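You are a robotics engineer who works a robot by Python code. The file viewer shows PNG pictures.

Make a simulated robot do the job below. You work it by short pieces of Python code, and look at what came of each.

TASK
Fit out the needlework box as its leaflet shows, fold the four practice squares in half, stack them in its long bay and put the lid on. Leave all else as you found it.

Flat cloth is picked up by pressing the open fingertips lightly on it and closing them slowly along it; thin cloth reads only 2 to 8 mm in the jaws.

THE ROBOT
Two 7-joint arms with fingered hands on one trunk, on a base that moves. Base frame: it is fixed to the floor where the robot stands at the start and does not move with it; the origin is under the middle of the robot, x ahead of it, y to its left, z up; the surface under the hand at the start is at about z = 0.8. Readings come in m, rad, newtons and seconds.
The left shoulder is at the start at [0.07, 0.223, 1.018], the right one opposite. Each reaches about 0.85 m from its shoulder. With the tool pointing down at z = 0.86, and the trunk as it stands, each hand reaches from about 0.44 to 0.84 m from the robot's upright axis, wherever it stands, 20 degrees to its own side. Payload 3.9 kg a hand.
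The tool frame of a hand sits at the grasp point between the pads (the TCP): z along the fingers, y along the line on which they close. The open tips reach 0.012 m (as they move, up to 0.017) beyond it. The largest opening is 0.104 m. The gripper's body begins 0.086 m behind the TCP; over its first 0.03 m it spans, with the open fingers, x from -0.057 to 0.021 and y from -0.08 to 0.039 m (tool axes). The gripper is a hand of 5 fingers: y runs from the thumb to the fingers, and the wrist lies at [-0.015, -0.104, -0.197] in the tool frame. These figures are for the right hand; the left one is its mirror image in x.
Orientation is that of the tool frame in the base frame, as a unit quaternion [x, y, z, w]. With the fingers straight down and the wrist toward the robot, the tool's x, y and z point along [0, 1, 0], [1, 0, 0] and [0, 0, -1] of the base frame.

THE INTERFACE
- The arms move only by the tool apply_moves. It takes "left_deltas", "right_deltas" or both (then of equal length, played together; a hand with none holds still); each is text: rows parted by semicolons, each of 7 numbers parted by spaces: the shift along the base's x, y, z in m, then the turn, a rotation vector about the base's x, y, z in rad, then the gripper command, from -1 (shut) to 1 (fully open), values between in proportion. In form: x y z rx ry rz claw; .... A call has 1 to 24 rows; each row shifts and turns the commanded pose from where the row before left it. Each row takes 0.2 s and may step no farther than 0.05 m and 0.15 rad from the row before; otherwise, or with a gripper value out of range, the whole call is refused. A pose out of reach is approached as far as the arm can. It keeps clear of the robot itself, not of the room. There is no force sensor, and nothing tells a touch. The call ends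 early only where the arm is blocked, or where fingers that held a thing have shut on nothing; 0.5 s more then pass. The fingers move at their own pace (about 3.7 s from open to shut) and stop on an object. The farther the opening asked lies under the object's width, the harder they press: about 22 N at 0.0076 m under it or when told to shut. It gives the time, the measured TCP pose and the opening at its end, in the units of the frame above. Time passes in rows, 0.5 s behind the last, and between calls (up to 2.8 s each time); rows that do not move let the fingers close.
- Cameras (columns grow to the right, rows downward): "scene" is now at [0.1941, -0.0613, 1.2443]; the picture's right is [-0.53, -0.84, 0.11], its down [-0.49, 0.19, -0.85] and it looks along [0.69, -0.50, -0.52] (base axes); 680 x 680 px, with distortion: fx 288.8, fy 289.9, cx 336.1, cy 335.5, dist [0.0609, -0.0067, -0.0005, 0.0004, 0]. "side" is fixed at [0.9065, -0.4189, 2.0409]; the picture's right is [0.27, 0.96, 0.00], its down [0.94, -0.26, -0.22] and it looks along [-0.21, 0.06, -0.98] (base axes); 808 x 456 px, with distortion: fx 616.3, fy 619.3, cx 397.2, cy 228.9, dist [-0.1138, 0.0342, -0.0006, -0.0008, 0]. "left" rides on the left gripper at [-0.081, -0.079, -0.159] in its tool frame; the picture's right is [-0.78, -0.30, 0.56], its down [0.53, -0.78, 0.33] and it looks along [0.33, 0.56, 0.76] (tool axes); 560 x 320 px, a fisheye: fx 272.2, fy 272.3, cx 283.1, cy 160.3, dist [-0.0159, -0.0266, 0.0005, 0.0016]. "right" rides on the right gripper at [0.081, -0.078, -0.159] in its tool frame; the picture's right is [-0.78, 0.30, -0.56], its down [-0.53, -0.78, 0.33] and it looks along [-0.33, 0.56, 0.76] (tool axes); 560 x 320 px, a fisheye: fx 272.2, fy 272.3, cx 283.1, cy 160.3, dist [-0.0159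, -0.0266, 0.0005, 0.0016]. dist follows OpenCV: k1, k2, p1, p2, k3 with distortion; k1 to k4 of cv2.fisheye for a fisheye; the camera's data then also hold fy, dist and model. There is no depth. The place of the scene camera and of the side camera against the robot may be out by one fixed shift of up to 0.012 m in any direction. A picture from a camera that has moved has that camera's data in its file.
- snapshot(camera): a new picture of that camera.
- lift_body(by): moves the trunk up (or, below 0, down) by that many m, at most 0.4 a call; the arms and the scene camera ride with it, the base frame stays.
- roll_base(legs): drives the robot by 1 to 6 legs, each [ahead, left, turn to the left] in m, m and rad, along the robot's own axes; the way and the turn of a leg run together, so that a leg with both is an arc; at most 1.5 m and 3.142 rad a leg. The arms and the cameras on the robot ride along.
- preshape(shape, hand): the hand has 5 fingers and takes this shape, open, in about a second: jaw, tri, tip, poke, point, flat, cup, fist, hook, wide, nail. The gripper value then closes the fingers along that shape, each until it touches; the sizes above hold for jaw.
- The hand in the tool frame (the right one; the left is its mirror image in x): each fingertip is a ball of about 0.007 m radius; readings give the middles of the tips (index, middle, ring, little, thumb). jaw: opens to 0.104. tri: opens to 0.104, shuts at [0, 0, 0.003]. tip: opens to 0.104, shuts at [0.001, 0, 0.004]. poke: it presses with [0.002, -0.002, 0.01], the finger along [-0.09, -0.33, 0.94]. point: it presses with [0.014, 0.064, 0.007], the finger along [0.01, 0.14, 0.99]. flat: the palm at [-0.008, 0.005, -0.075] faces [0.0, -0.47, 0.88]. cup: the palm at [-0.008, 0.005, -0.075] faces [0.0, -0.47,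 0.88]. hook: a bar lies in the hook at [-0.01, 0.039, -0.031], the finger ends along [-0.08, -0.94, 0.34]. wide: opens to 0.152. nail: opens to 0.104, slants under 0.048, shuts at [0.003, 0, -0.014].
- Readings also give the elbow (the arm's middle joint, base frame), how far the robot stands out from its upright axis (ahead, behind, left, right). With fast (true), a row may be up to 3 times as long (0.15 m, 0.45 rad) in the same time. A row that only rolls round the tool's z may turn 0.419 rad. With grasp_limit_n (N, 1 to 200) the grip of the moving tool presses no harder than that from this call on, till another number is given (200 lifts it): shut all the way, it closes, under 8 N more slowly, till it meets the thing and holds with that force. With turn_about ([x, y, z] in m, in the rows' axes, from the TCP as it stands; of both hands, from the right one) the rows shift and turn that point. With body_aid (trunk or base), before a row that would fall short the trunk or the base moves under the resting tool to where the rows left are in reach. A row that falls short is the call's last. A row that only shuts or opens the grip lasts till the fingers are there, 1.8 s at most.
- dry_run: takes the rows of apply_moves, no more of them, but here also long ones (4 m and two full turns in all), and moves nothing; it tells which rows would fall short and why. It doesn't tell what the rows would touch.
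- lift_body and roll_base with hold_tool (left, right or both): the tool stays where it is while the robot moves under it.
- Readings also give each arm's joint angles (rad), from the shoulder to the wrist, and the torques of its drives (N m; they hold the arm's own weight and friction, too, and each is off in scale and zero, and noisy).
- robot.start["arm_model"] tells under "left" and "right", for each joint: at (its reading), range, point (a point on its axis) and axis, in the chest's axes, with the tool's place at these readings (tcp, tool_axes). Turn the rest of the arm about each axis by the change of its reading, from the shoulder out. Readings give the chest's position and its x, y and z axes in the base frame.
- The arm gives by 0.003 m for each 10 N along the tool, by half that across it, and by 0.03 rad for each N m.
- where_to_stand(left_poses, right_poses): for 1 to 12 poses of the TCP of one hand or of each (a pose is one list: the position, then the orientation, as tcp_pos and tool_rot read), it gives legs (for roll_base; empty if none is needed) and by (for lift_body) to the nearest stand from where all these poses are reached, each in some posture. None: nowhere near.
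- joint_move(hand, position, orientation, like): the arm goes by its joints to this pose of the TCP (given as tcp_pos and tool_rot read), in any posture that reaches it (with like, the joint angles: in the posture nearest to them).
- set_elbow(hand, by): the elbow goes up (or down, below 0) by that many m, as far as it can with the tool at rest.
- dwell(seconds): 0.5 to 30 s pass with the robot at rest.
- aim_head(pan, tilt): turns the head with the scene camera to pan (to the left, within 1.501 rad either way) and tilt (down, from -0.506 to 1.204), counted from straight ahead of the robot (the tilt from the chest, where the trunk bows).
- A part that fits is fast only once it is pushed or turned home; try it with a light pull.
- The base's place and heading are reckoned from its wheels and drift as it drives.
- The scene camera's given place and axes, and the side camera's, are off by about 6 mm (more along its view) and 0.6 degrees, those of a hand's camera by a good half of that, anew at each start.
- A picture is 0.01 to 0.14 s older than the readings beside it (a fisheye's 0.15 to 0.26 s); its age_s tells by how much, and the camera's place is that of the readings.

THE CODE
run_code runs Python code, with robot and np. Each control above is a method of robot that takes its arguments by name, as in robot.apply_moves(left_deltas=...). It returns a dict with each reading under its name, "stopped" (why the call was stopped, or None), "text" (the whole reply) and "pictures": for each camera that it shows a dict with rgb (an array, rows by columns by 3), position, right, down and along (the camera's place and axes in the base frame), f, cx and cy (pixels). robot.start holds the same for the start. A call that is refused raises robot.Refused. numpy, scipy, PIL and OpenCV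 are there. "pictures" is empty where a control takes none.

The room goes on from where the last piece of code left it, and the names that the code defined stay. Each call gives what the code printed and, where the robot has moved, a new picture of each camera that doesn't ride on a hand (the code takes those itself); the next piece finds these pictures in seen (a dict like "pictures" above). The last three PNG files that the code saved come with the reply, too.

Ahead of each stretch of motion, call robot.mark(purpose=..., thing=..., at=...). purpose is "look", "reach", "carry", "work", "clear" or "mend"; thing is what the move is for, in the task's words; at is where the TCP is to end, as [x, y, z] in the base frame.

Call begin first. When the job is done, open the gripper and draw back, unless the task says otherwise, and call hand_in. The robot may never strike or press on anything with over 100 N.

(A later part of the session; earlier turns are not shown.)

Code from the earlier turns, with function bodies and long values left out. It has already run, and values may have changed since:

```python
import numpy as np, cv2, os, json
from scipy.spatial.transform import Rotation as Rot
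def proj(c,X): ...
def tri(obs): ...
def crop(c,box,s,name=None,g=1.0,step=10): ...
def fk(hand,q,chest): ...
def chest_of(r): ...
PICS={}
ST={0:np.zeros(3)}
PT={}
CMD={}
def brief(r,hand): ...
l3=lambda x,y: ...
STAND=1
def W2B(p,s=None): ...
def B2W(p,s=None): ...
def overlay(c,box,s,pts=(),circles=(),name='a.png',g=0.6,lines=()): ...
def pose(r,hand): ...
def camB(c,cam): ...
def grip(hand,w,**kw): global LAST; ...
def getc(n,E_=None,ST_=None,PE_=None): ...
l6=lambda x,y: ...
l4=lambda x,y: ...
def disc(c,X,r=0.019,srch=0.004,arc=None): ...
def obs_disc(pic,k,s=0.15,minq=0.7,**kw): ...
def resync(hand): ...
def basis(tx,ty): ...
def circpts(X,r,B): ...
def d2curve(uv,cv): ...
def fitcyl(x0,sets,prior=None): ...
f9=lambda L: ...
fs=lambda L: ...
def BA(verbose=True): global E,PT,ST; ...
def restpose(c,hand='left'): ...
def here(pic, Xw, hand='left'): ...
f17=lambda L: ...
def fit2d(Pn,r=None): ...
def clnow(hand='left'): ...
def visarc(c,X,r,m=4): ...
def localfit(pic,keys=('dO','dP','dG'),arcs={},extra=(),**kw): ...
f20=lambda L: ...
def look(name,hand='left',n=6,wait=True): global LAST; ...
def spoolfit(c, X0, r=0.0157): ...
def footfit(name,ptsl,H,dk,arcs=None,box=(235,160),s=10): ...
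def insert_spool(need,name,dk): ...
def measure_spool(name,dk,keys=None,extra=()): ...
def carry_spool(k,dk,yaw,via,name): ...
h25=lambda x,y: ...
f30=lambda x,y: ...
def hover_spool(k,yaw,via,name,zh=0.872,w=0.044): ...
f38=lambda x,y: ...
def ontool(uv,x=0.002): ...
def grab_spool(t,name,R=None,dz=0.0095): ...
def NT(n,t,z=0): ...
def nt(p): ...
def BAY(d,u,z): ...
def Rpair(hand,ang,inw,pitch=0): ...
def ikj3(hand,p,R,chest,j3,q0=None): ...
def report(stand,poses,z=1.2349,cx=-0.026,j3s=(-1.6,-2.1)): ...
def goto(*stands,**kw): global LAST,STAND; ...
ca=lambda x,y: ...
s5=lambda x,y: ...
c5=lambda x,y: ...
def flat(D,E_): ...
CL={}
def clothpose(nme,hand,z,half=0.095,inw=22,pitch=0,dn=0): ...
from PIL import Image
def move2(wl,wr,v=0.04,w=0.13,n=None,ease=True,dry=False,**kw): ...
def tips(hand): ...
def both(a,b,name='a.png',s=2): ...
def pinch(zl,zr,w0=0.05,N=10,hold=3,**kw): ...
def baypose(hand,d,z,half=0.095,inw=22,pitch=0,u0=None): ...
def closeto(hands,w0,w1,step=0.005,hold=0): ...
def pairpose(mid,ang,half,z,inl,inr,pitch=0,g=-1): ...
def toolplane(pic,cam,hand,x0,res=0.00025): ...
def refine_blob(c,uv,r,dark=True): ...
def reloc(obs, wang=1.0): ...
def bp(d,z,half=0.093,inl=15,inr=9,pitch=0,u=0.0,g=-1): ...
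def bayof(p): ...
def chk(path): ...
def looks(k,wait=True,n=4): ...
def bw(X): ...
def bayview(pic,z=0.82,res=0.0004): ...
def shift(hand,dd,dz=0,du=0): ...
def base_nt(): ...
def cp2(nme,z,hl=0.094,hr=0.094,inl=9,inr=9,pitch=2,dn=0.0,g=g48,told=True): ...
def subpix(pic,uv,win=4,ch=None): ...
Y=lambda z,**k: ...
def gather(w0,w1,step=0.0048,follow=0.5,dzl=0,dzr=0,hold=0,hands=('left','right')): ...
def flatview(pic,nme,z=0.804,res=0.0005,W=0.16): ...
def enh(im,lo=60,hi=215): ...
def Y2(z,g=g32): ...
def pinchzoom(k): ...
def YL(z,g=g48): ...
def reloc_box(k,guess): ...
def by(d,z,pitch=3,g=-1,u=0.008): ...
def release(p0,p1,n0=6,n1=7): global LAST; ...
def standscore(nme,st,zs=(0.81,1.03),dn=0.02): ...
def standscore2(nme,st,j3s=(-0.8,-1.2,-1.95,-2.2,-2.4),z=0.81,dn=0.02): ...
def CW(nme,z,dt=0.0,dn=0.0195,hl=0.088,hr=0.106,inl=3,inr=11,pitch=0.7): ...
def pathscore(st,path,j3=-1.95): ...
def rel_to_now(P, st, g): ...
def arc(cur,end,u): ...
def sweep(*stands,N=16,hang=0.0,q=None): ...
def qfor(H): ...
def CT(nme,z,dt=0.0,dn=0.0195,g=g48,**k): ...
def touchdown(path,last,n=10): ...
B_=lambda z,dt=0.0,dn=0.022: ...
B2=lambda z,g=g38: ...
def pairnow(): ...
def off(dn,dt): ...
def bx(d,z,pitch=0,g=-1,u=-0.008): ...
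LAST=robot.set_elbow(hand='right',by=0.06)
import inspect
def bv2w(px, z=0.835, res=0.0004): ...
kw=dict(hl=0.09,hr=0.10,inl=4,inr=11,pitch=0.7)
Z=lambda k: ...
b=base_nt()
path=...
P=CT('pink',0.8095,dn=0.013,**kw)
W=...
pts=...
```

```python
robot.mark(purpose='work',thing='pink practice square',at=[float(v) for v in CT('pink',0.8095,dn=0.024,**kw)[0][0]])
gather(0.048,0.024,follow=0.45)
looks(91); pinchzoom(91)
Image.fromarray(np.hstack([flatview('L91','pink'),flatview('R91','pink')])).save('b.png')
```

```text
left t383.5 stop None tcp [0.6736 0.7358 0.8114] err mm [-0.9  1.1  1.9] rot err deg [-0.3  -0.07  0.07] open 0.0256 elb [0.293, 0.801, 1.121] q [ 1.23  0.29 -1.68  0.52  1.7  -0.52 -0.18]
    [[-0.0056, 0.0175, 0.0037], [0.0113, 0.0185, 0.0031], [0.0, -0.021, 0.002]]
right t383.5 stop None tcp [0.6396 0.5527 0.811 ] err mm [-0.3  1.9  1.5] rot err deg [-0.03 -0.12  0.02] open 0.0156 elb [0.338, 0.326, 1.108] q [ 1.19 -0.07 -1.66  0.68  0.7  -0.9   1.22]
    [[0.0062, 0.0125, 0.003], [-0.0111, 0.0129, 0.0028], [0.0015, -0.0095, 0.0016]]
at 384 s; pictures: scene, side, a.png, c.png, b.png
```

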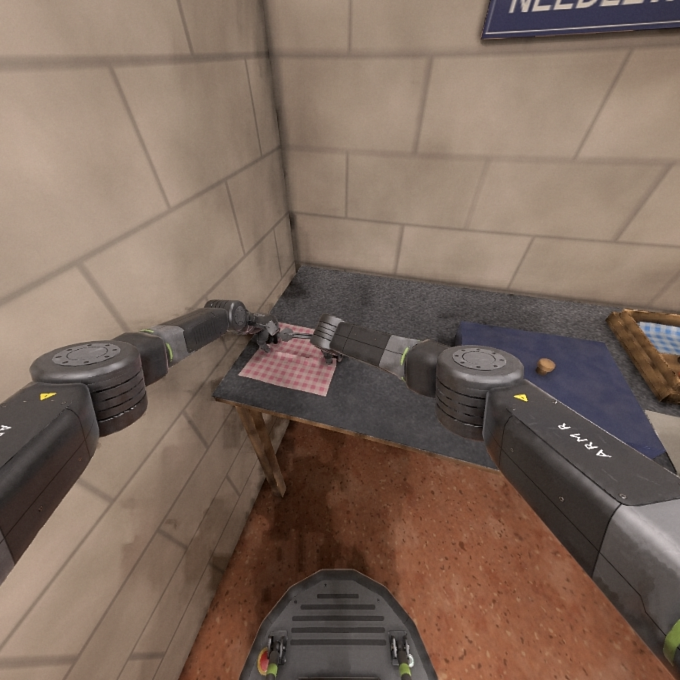

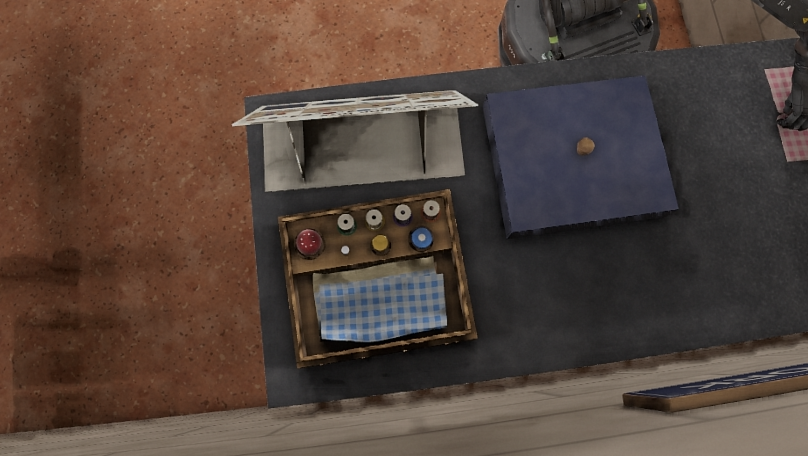

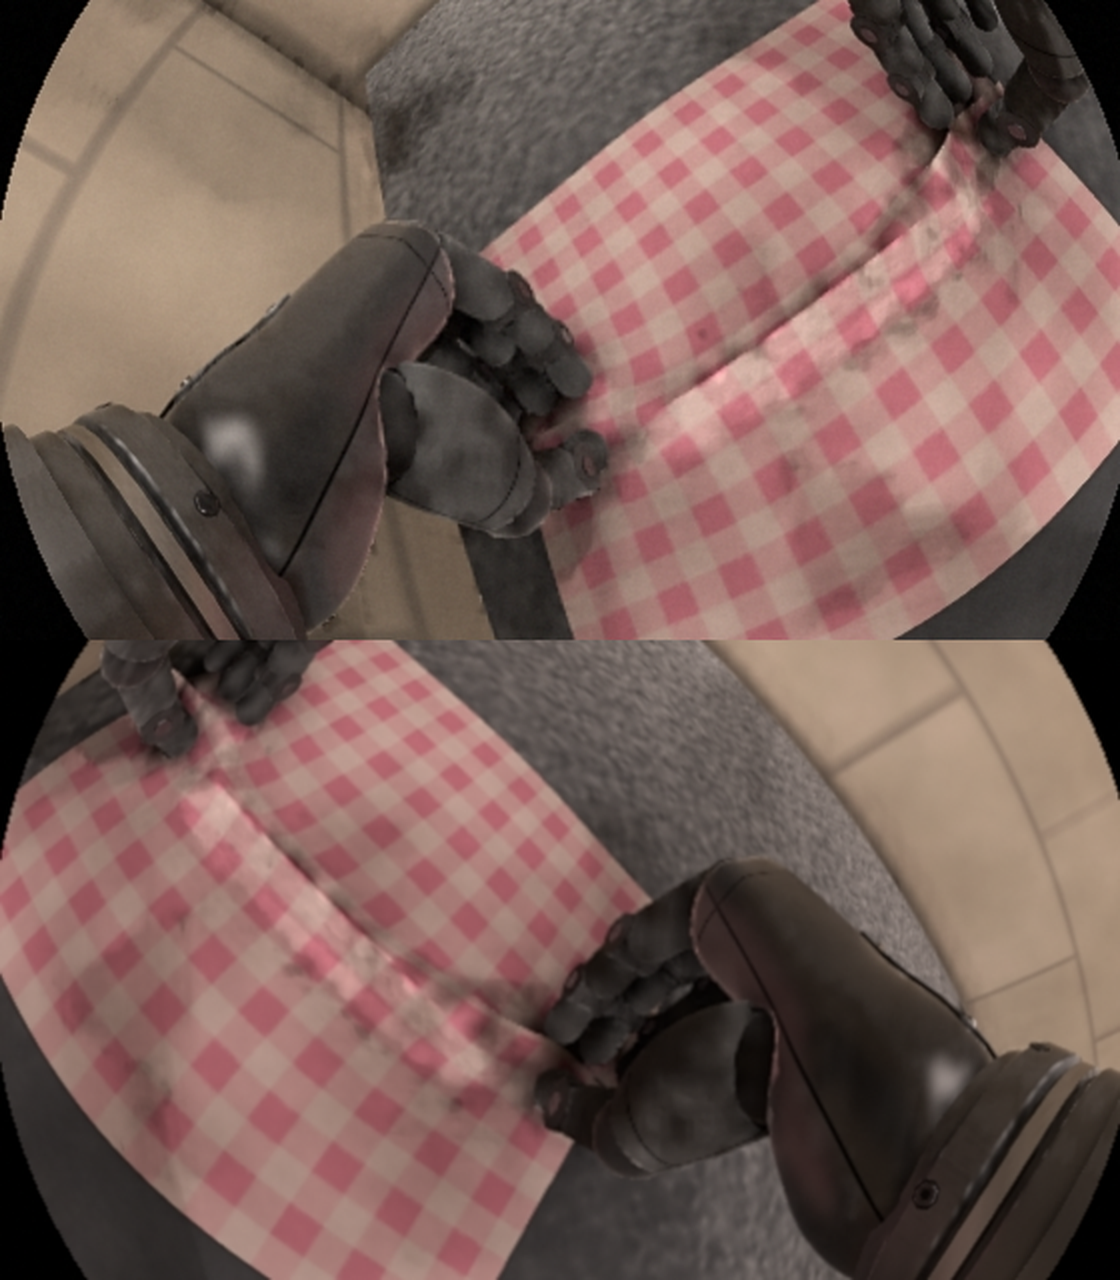

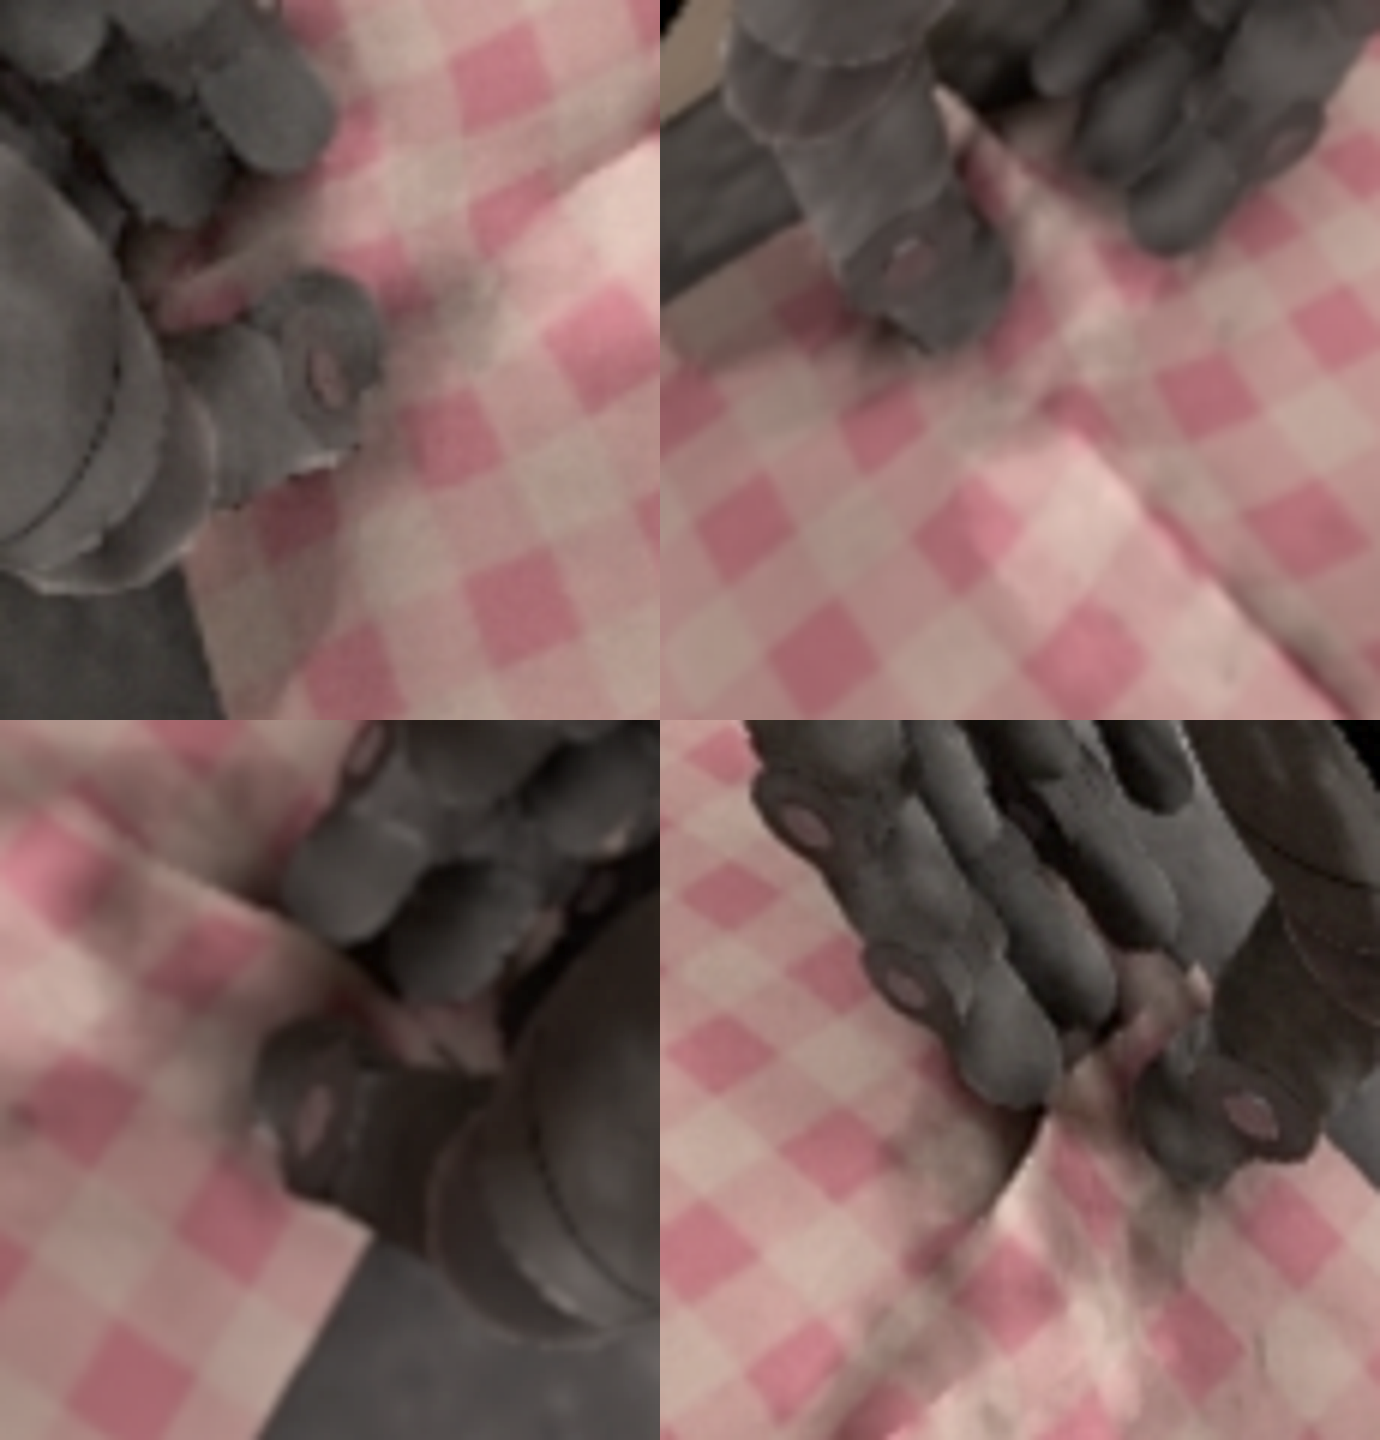

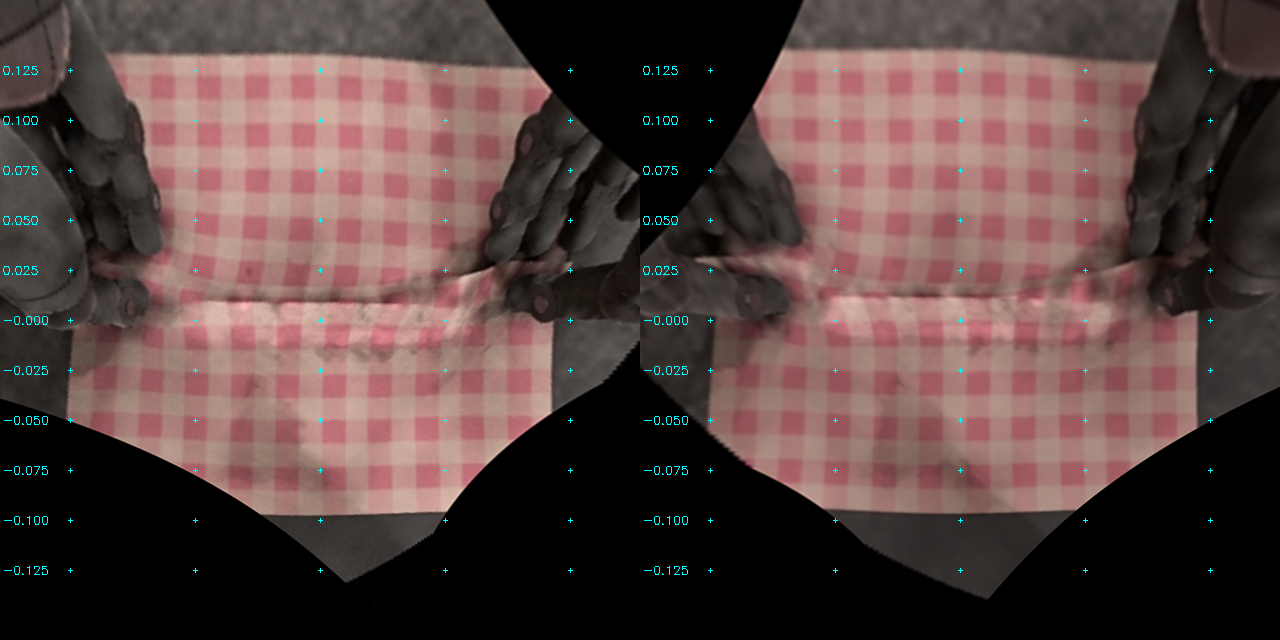

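```python
gather(0.024,0.0,follow=0.05,dzl=-0.0008,dzr=-0.0005,hold=4)
looks(92); pinchzoom(92)
Image.fromarray(np.hstack([flatview('L92','pink'),flatview('R92','pink')])).save('b.png')
```

```text
left t387.8 stop None tcp [0.6749 0.7352 0.8108] err mm [-0.8  0.8  2.1] rot err deg [-0.41 -0.31  0.07] open 0.0064 elb [0.294, 0.796, 1.119] q [ 1.22  0.27 -1.66  0.49  1.71 -0.52 -0.21]
    [[-0.006, 0.0115, 0.0034], [0.0116, 0.0081, 0.0018], [-0.0014, -0.0021, 0.0003]]
right t387.8 stop None tcp [0.6406 0.5517 0.8123] err mm [-0.5  0.9  3.3] rot err deg [-0.03 -0.28  0.02] open 0.004 elb [0.338, 0.327, 1.108] q [ 1.19 -0.07 -1.66  0.68  0.7  -0.9   1.22]
    [[0.0072, 0.0113, 0.0034], [-0.0118, 0.0067, 0.0018], [0.0029, -0.0027, 0.0006]]
at 388 s; pictures: scene, side, a.png, c.png, b.png
```

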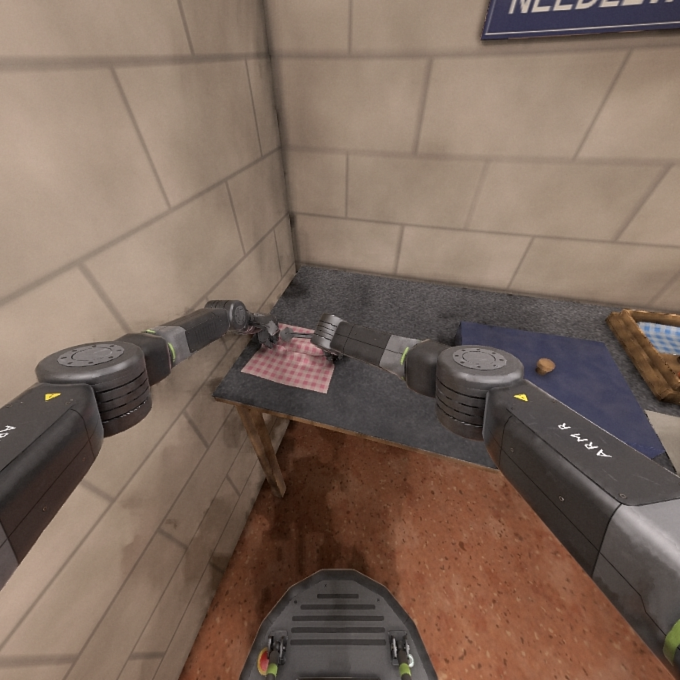

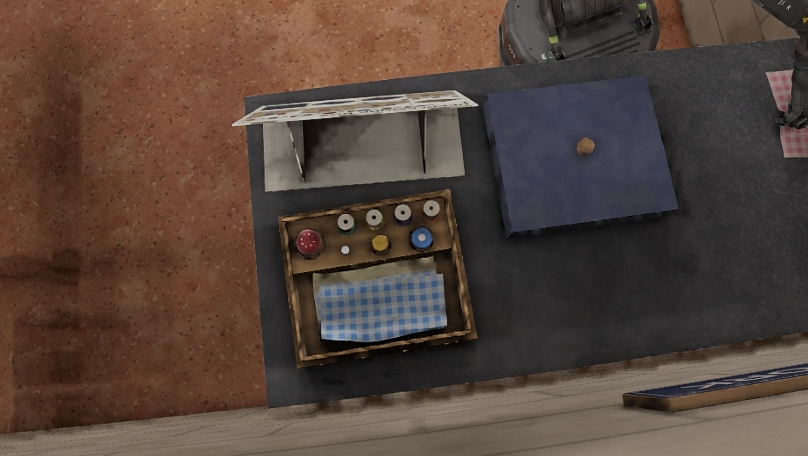

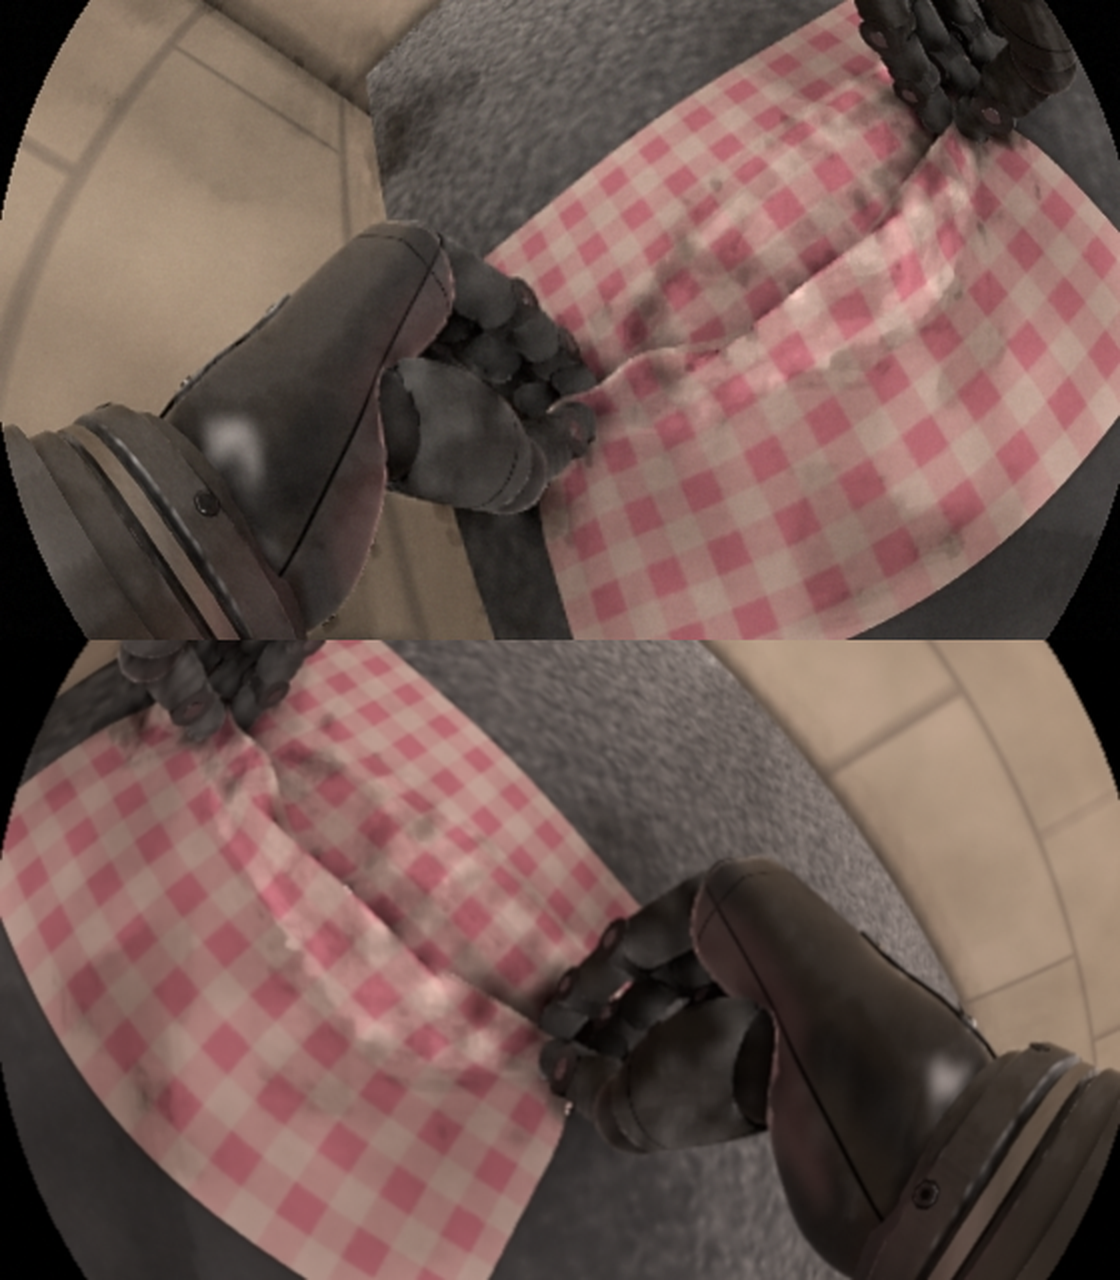

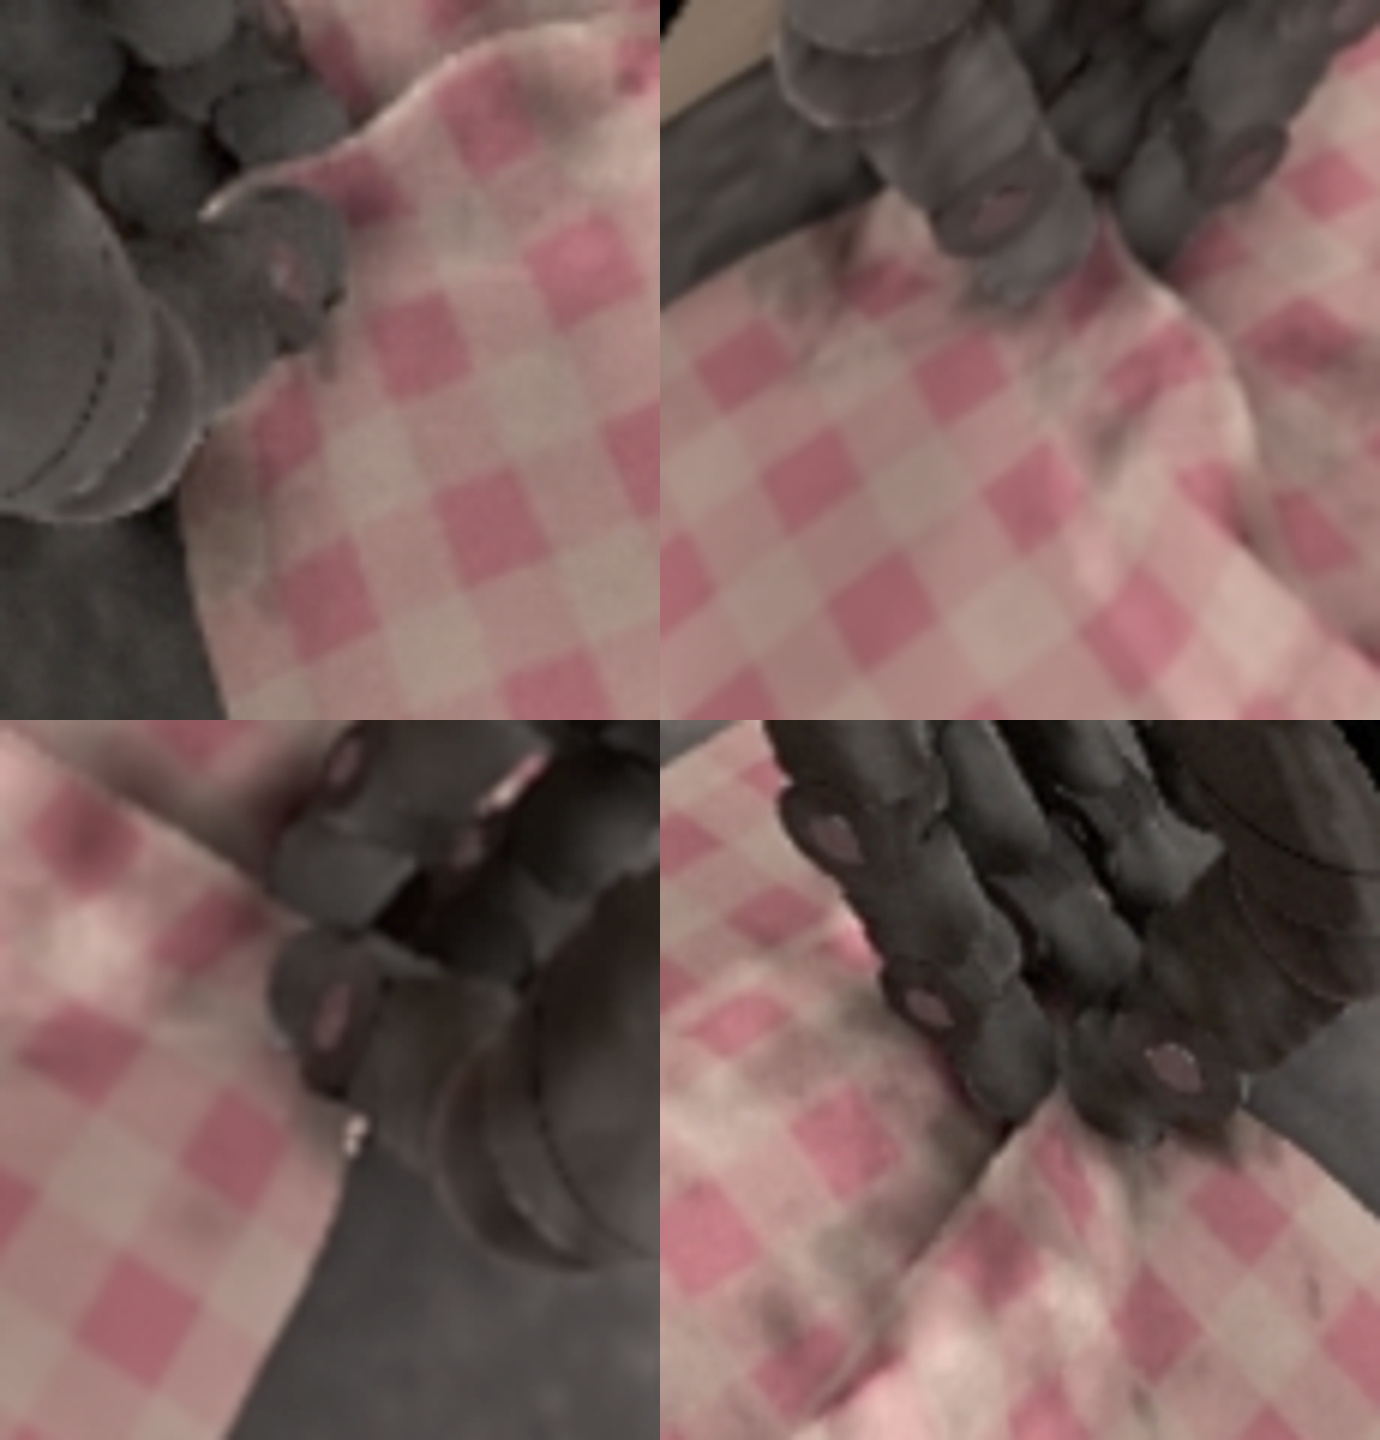

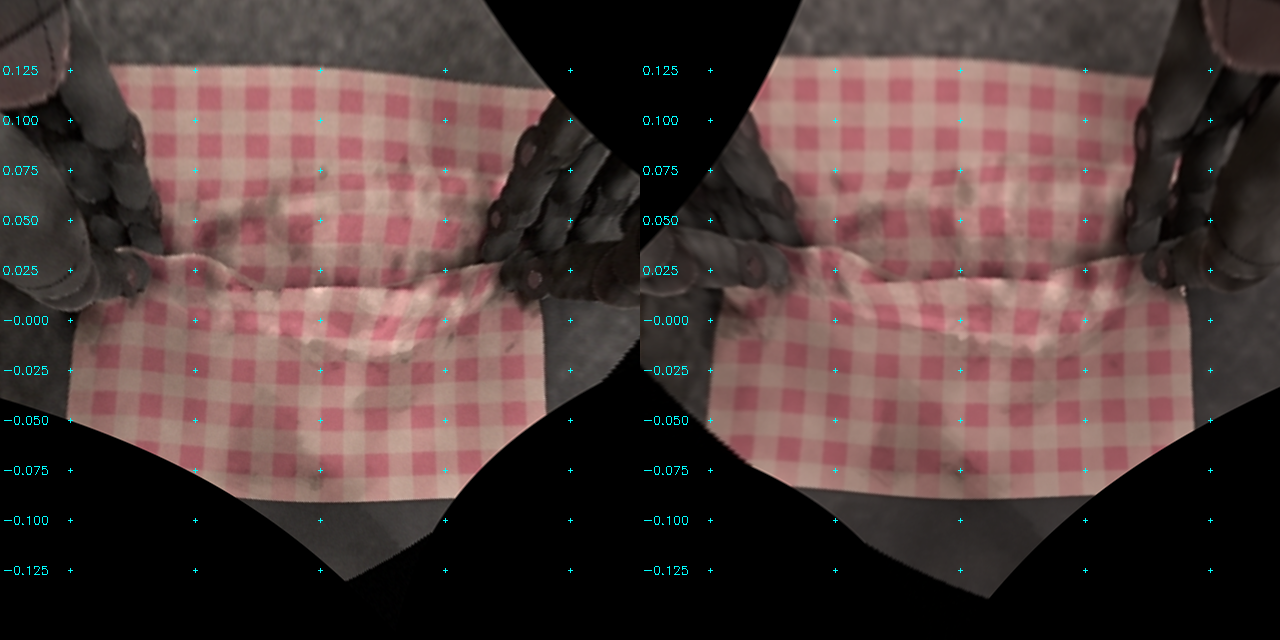

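```python
mid,ang,hfp=pairnow(); print(np.round(nt(B2W(mid)),4),ang+np.degrees(ST[STAND][2]),hfp)
def sh2(dn,dt,z):
    o=off(dn,dt); return [(np.r_[(CMD[h][0]+o)[:2],z],CMD[h][1],-1) for h in('left','right')]
W=[sh2(0,0,0.83),sh2(0.002,-0.002,0.88),sh2(0.008,-0.015,0.95),sh2(0.03,-0.085,1.04)]
pathscore(tuple(base_nt()),[[(B2W(p),Rot.from_euler('z',ST[STAND][2]).as_matrix()@R) for p,R,g in P] for P in W],-1.66)
robot.mark(purpose='work',thing='pink practice square',at=[float(v) for v in W[-1][0][0]])
move2([w[0] for w in W],[w[1] for w in W],n=16)
looks(93)
```

```text
[0.5374 0.7438 0.8089] -8.815957902758544 0.09343654270599332
(np.float64(-0.07381249546002934), np.float64(0.4626421845495296), np.float64(7.130396680063903))  | z0.83 elb 0.839 dL 0.617 dR 0.605 j2R -0.06 | z0.88 elb 0.862 dL 0.603 dR 0.590 j2R -0.00 | z0.95 elb 0.873 dL 0.591 dR 0.572 j2R 0.08 | z1.04 elb 0.840 dL 0.590 dR 0.543 j2R 0.30
left t392.1 stop None tcp [0.6897 0.6455 1.0404] err mm [-0.3  0.1  0.4] rot err deg [-0.13 -0.1  -0.02] open 0.0028 elb [0.31, 0.809, 1.256] q [ 1.66  0.31 -1.76  0.89  1.55 -0.85  0.3 ]
right t392.1 stop None tcp [0.6548 0.4622 1.0401] err mm [-0.6  0.4  0.1] rot err deg [-0.03 -0.12  0.02] open 0.002 elb [0.367, 0.202, 1.22] q [ 1.53  0.32 -1.48  1.24  0.93 -1.28  1.07]
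at 393 s; pictures: scene, side, a.png
```

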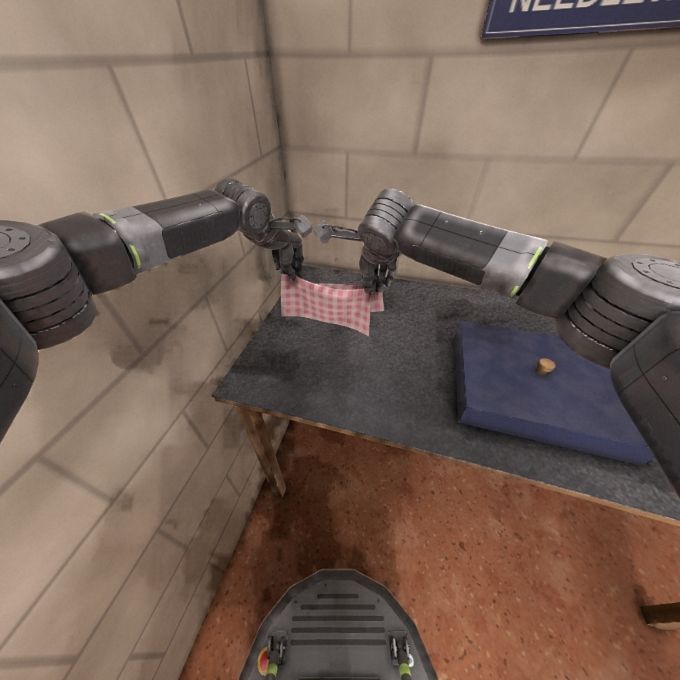

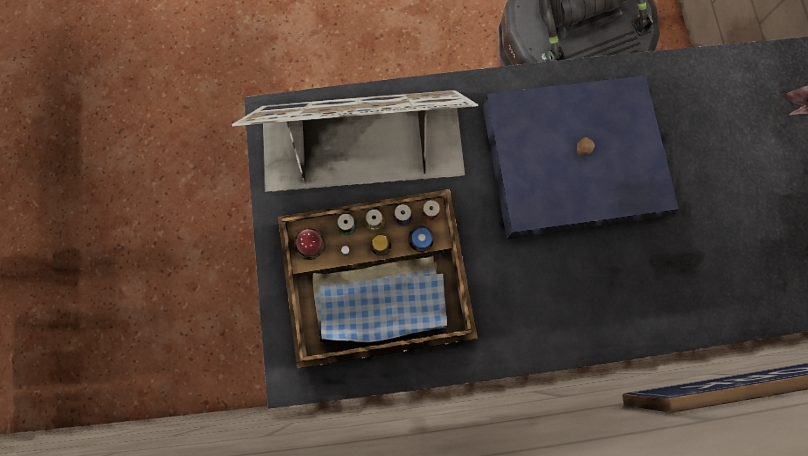

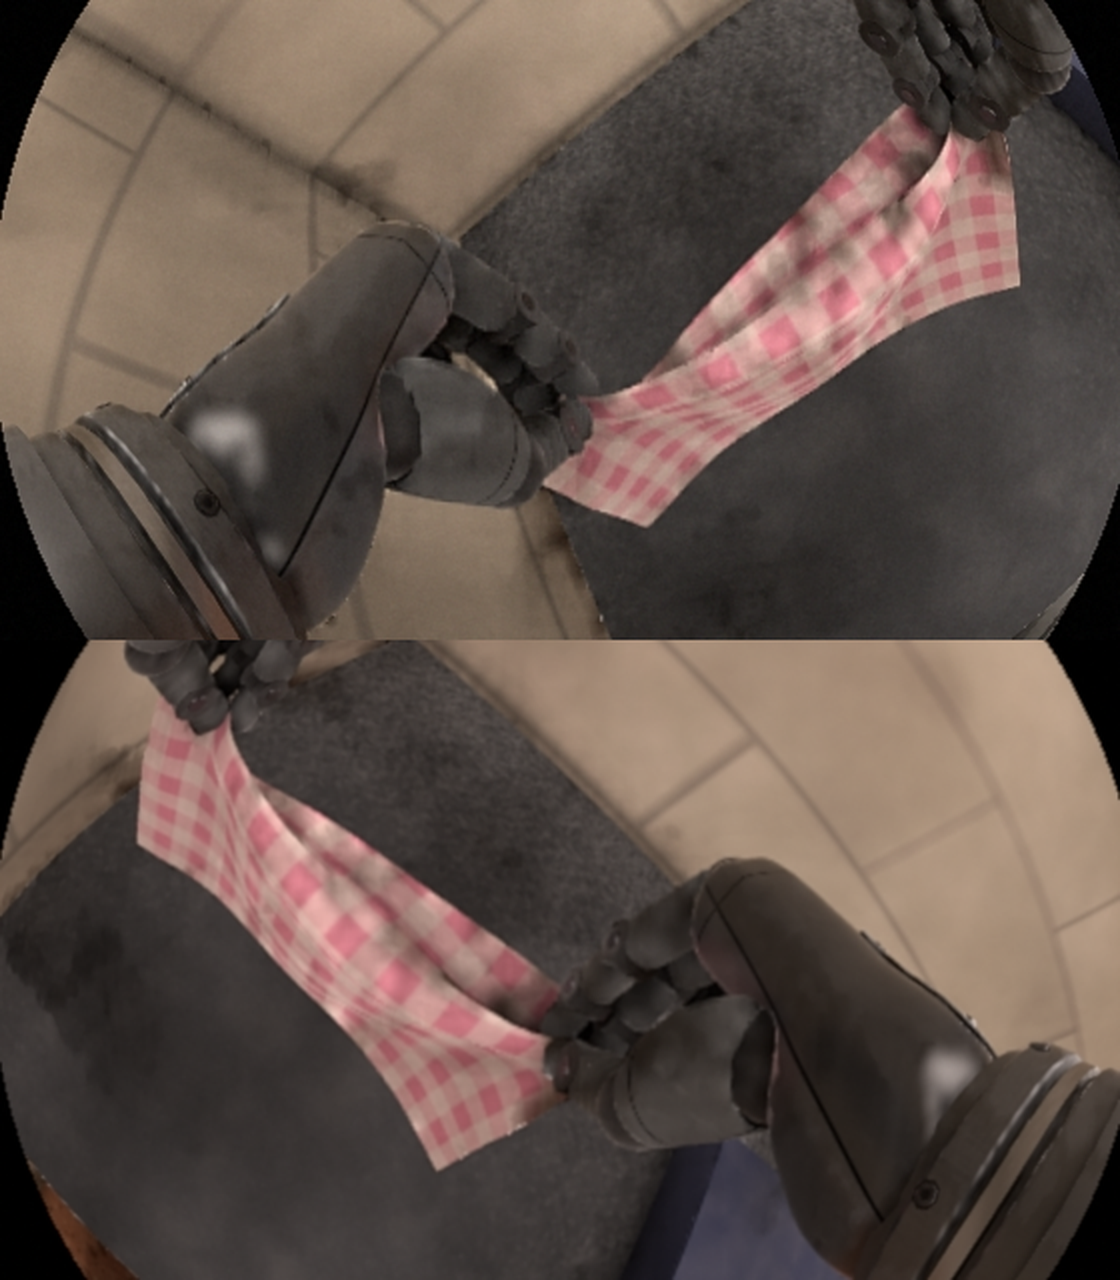

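```python
A=crop(PICS['C93']['c'],(265,235,405,345),8,g=0.8,step=20)
Image.fromarray(A).save('a.png')
B=[crop(PICS['L93']['c'],(400,10,540,160),6,g=0.8,step=0),crop(PICS['R93']['c'],(190,130,330,280),6,g=0.8,step=0)]
Image.fromarray(np.hstack(B)).save('b.png')
Image.fromarray(crop(PICS['S93']['c'],(758,70,808,130),12,g=0.7,step=0)).save('c.png')
for nm,o in {'nearL':[('L93',(324,263)),('R93',(68.5,102)),('C93',(281.5,316))],'nearR':[('L93',(509.5,143)),('R93',(218.5,265)),('C93',(369,334))]}.items():
    X,e=tri([(getc(p),uv) for p,uv in o]); print(nm,np.round(nt(X),4),e)
for h in('left','right'): print(h,np.round(nt(B2W(LAST[h+'_tcp_pos'])),4),tips(h).tolist())
```

```text
nearL [0.5471 0.7909 0.9241] [0.0014, 0.0015, 0.0003]
nearR [0.5307 0.5515 0.9322] [0.0032, 0.0017, 0.0015]
left [0.5677 0.7526 1.0401] [[-0.0059, 0.01, 0.0033], [0.0115, 0.0083, 0.0031], [0.0264, 0.0053, 0.0001], [0.042, 0.0056, -0.0121], [-0.0001, -0.0013, 0.0001]]
right [0.5661 0.5662 1.0403] [[0.0057, 0.0121, 0.0046], [-0.0112, 0.0047, 0.0026], [-0.0264, 0.003, 0.0011], [-0.0438, 0.0052, -0.0121], [0.0023, 0.0, -0.0002]]
at 393 s; pictures: a.png, b.png, c.png
```

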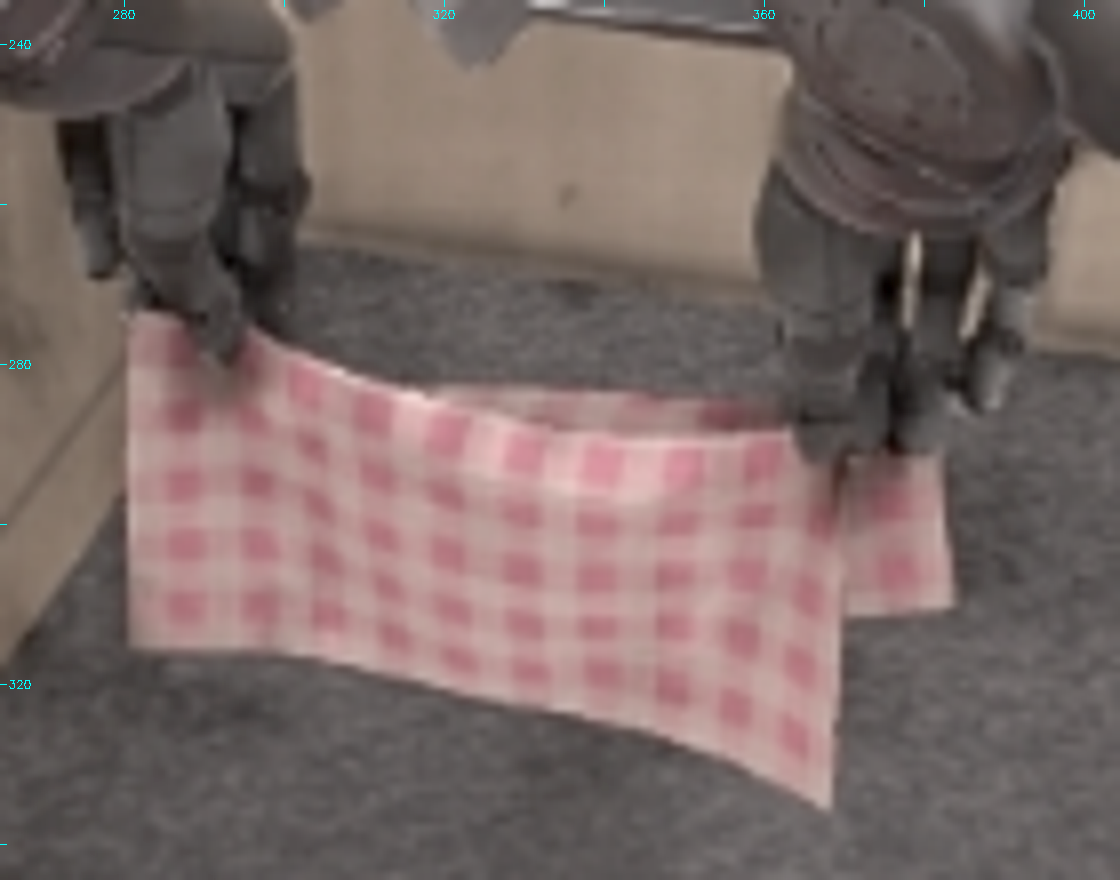

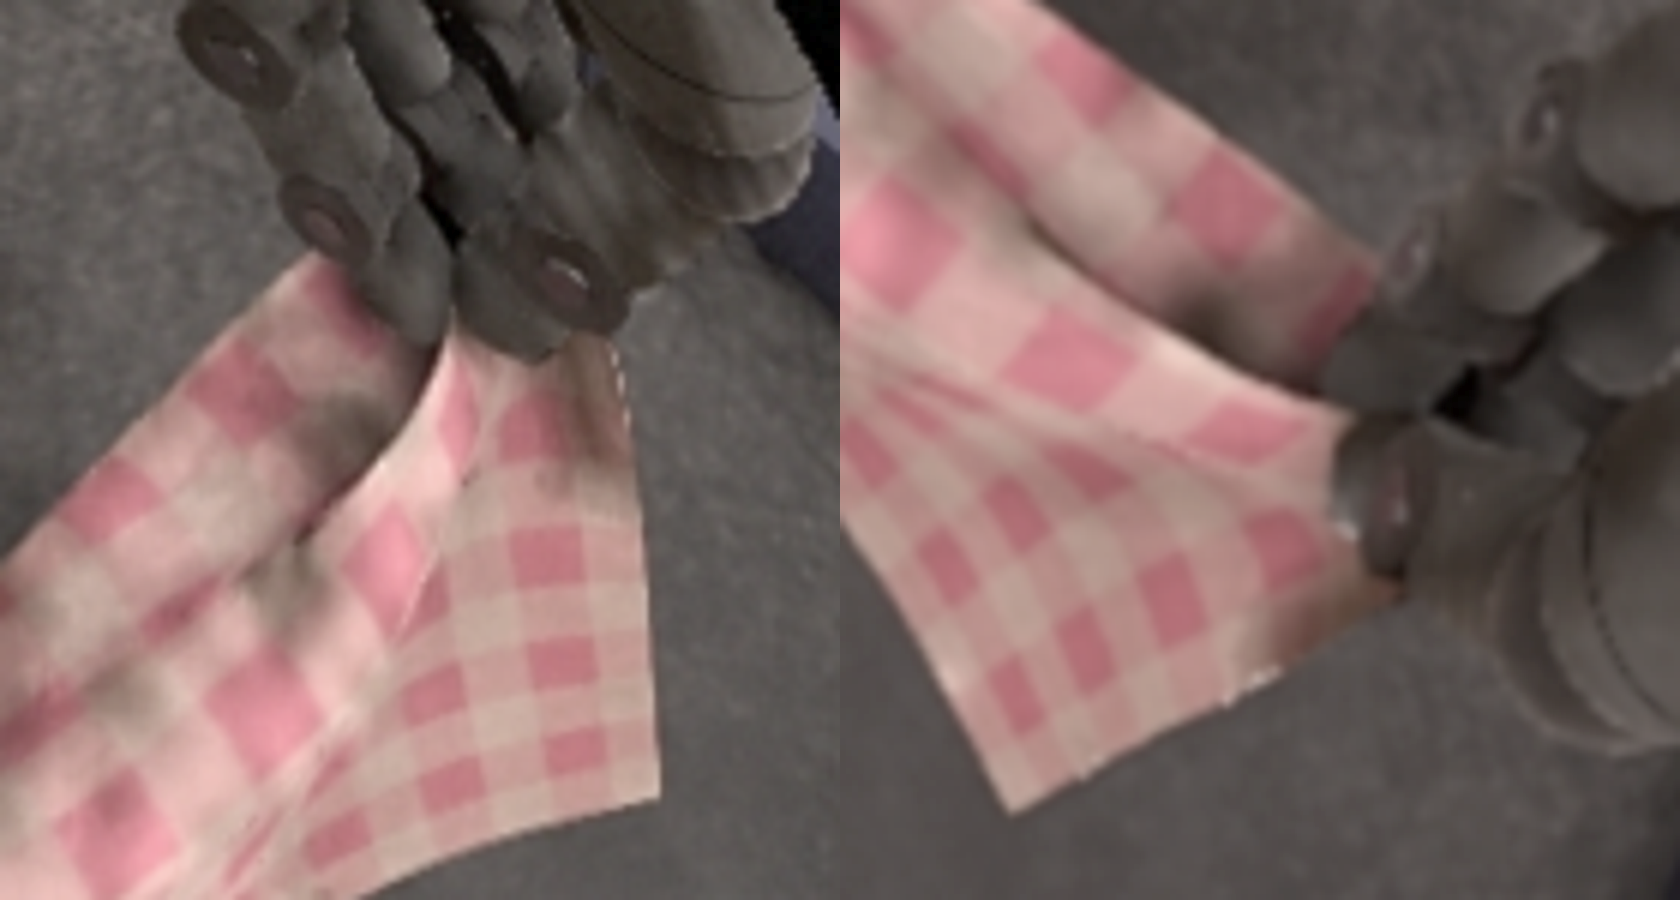

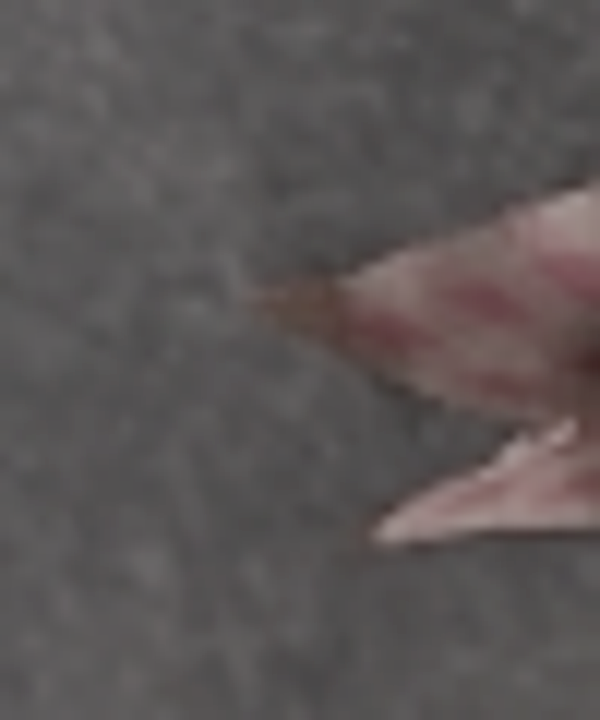

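```python
X,e=tri([(getc('C93'),(383.5,310.5)),(getc('S93'),(788.8,115))]); print(np.round(nt(X),4),e)
X,e=tri([(getc('C93'),(368.3,335.5)),(getc('S93'),(778.4,94.6))]); print(np.round(nt(X),4),e)
print(np.round(proj(getc('S93'),NT(0.5307,0.5515,0.9322)),1),np.round(proj(getc('S93'),B2W(LAST['right_tcp_pos'])),1))
print(LAST['left_joint angles'],LAST['right_joint angles'])
stB=(0.226,-0.21,-9)
for way in [[stB],[(0.2,0.1,-2),stB],[(0.18,0.2,0),stB]]:
    print(way); sweep(*way,hang=0.13)
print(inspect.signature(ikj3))
```

```text
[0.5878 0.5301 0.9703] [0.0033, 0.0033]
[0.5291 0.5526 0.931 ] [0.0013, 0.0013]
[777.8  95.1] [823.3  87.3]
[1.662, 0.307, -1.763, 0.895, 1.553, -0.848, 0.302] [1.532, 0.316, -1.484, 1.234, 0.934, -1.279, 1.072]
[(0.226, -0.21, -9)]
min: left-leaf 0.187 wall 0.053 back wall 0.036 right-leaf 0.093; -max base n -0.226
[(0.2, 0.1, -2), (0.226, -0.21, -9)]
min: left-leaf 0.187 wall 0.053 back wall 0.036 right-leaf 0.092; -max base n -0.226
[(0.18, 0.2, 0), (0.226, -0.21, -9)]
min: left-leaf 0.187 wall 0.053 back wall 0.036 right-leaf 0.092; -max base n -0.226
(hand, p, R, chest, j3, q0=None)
at 393 s; pictures: none, as the robot has not moved
```

```python
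robot.mark(purpose='carry',thing='pink practice square',at=[float(v) for v in W2B(BAY(0.04,0.09,0.86))])
goto((0.228,-0.21,-9))
looks(94)
for pn in('L94','R94','C94'):
    print(pn,{k:np.round(proj(getc(pn),PT[k]),1).ravel().tolist() for k in('sO','sP','sY','sG','tp')})
```

```text
legs [[0.2126, -0.7085, -0.2815]] stop None t 397.4 at n,t [ 0.2303 -0.2122] -9.370787819703805 stand 9 [0.74, 0.34, 0.38, 0.38]
L94 {'sO': [531.9, 322.0], 'sP': [560.1, 279.4], 'sY': [581.0, 235.3], 'sG': [594.9, 195.1], 'tp': [521.0, 280.0]}
R94 {'sO': [75.1, 351.0], 'sP': [120.8, 369.9], 'sY': [168.1, 382.3], 'sG': [211.8, 389.5], 'tp': [102.3, 320.9]}
C94 {'sO': [319.6, 402.6], 'sP': [345.5, 401.4], 'sY': [371.4, 400.0], 'sG': [396.6, 399.0], 'tp': [331.2, 387.7]}
at 398 s; pictures: scene, side, a.png
```

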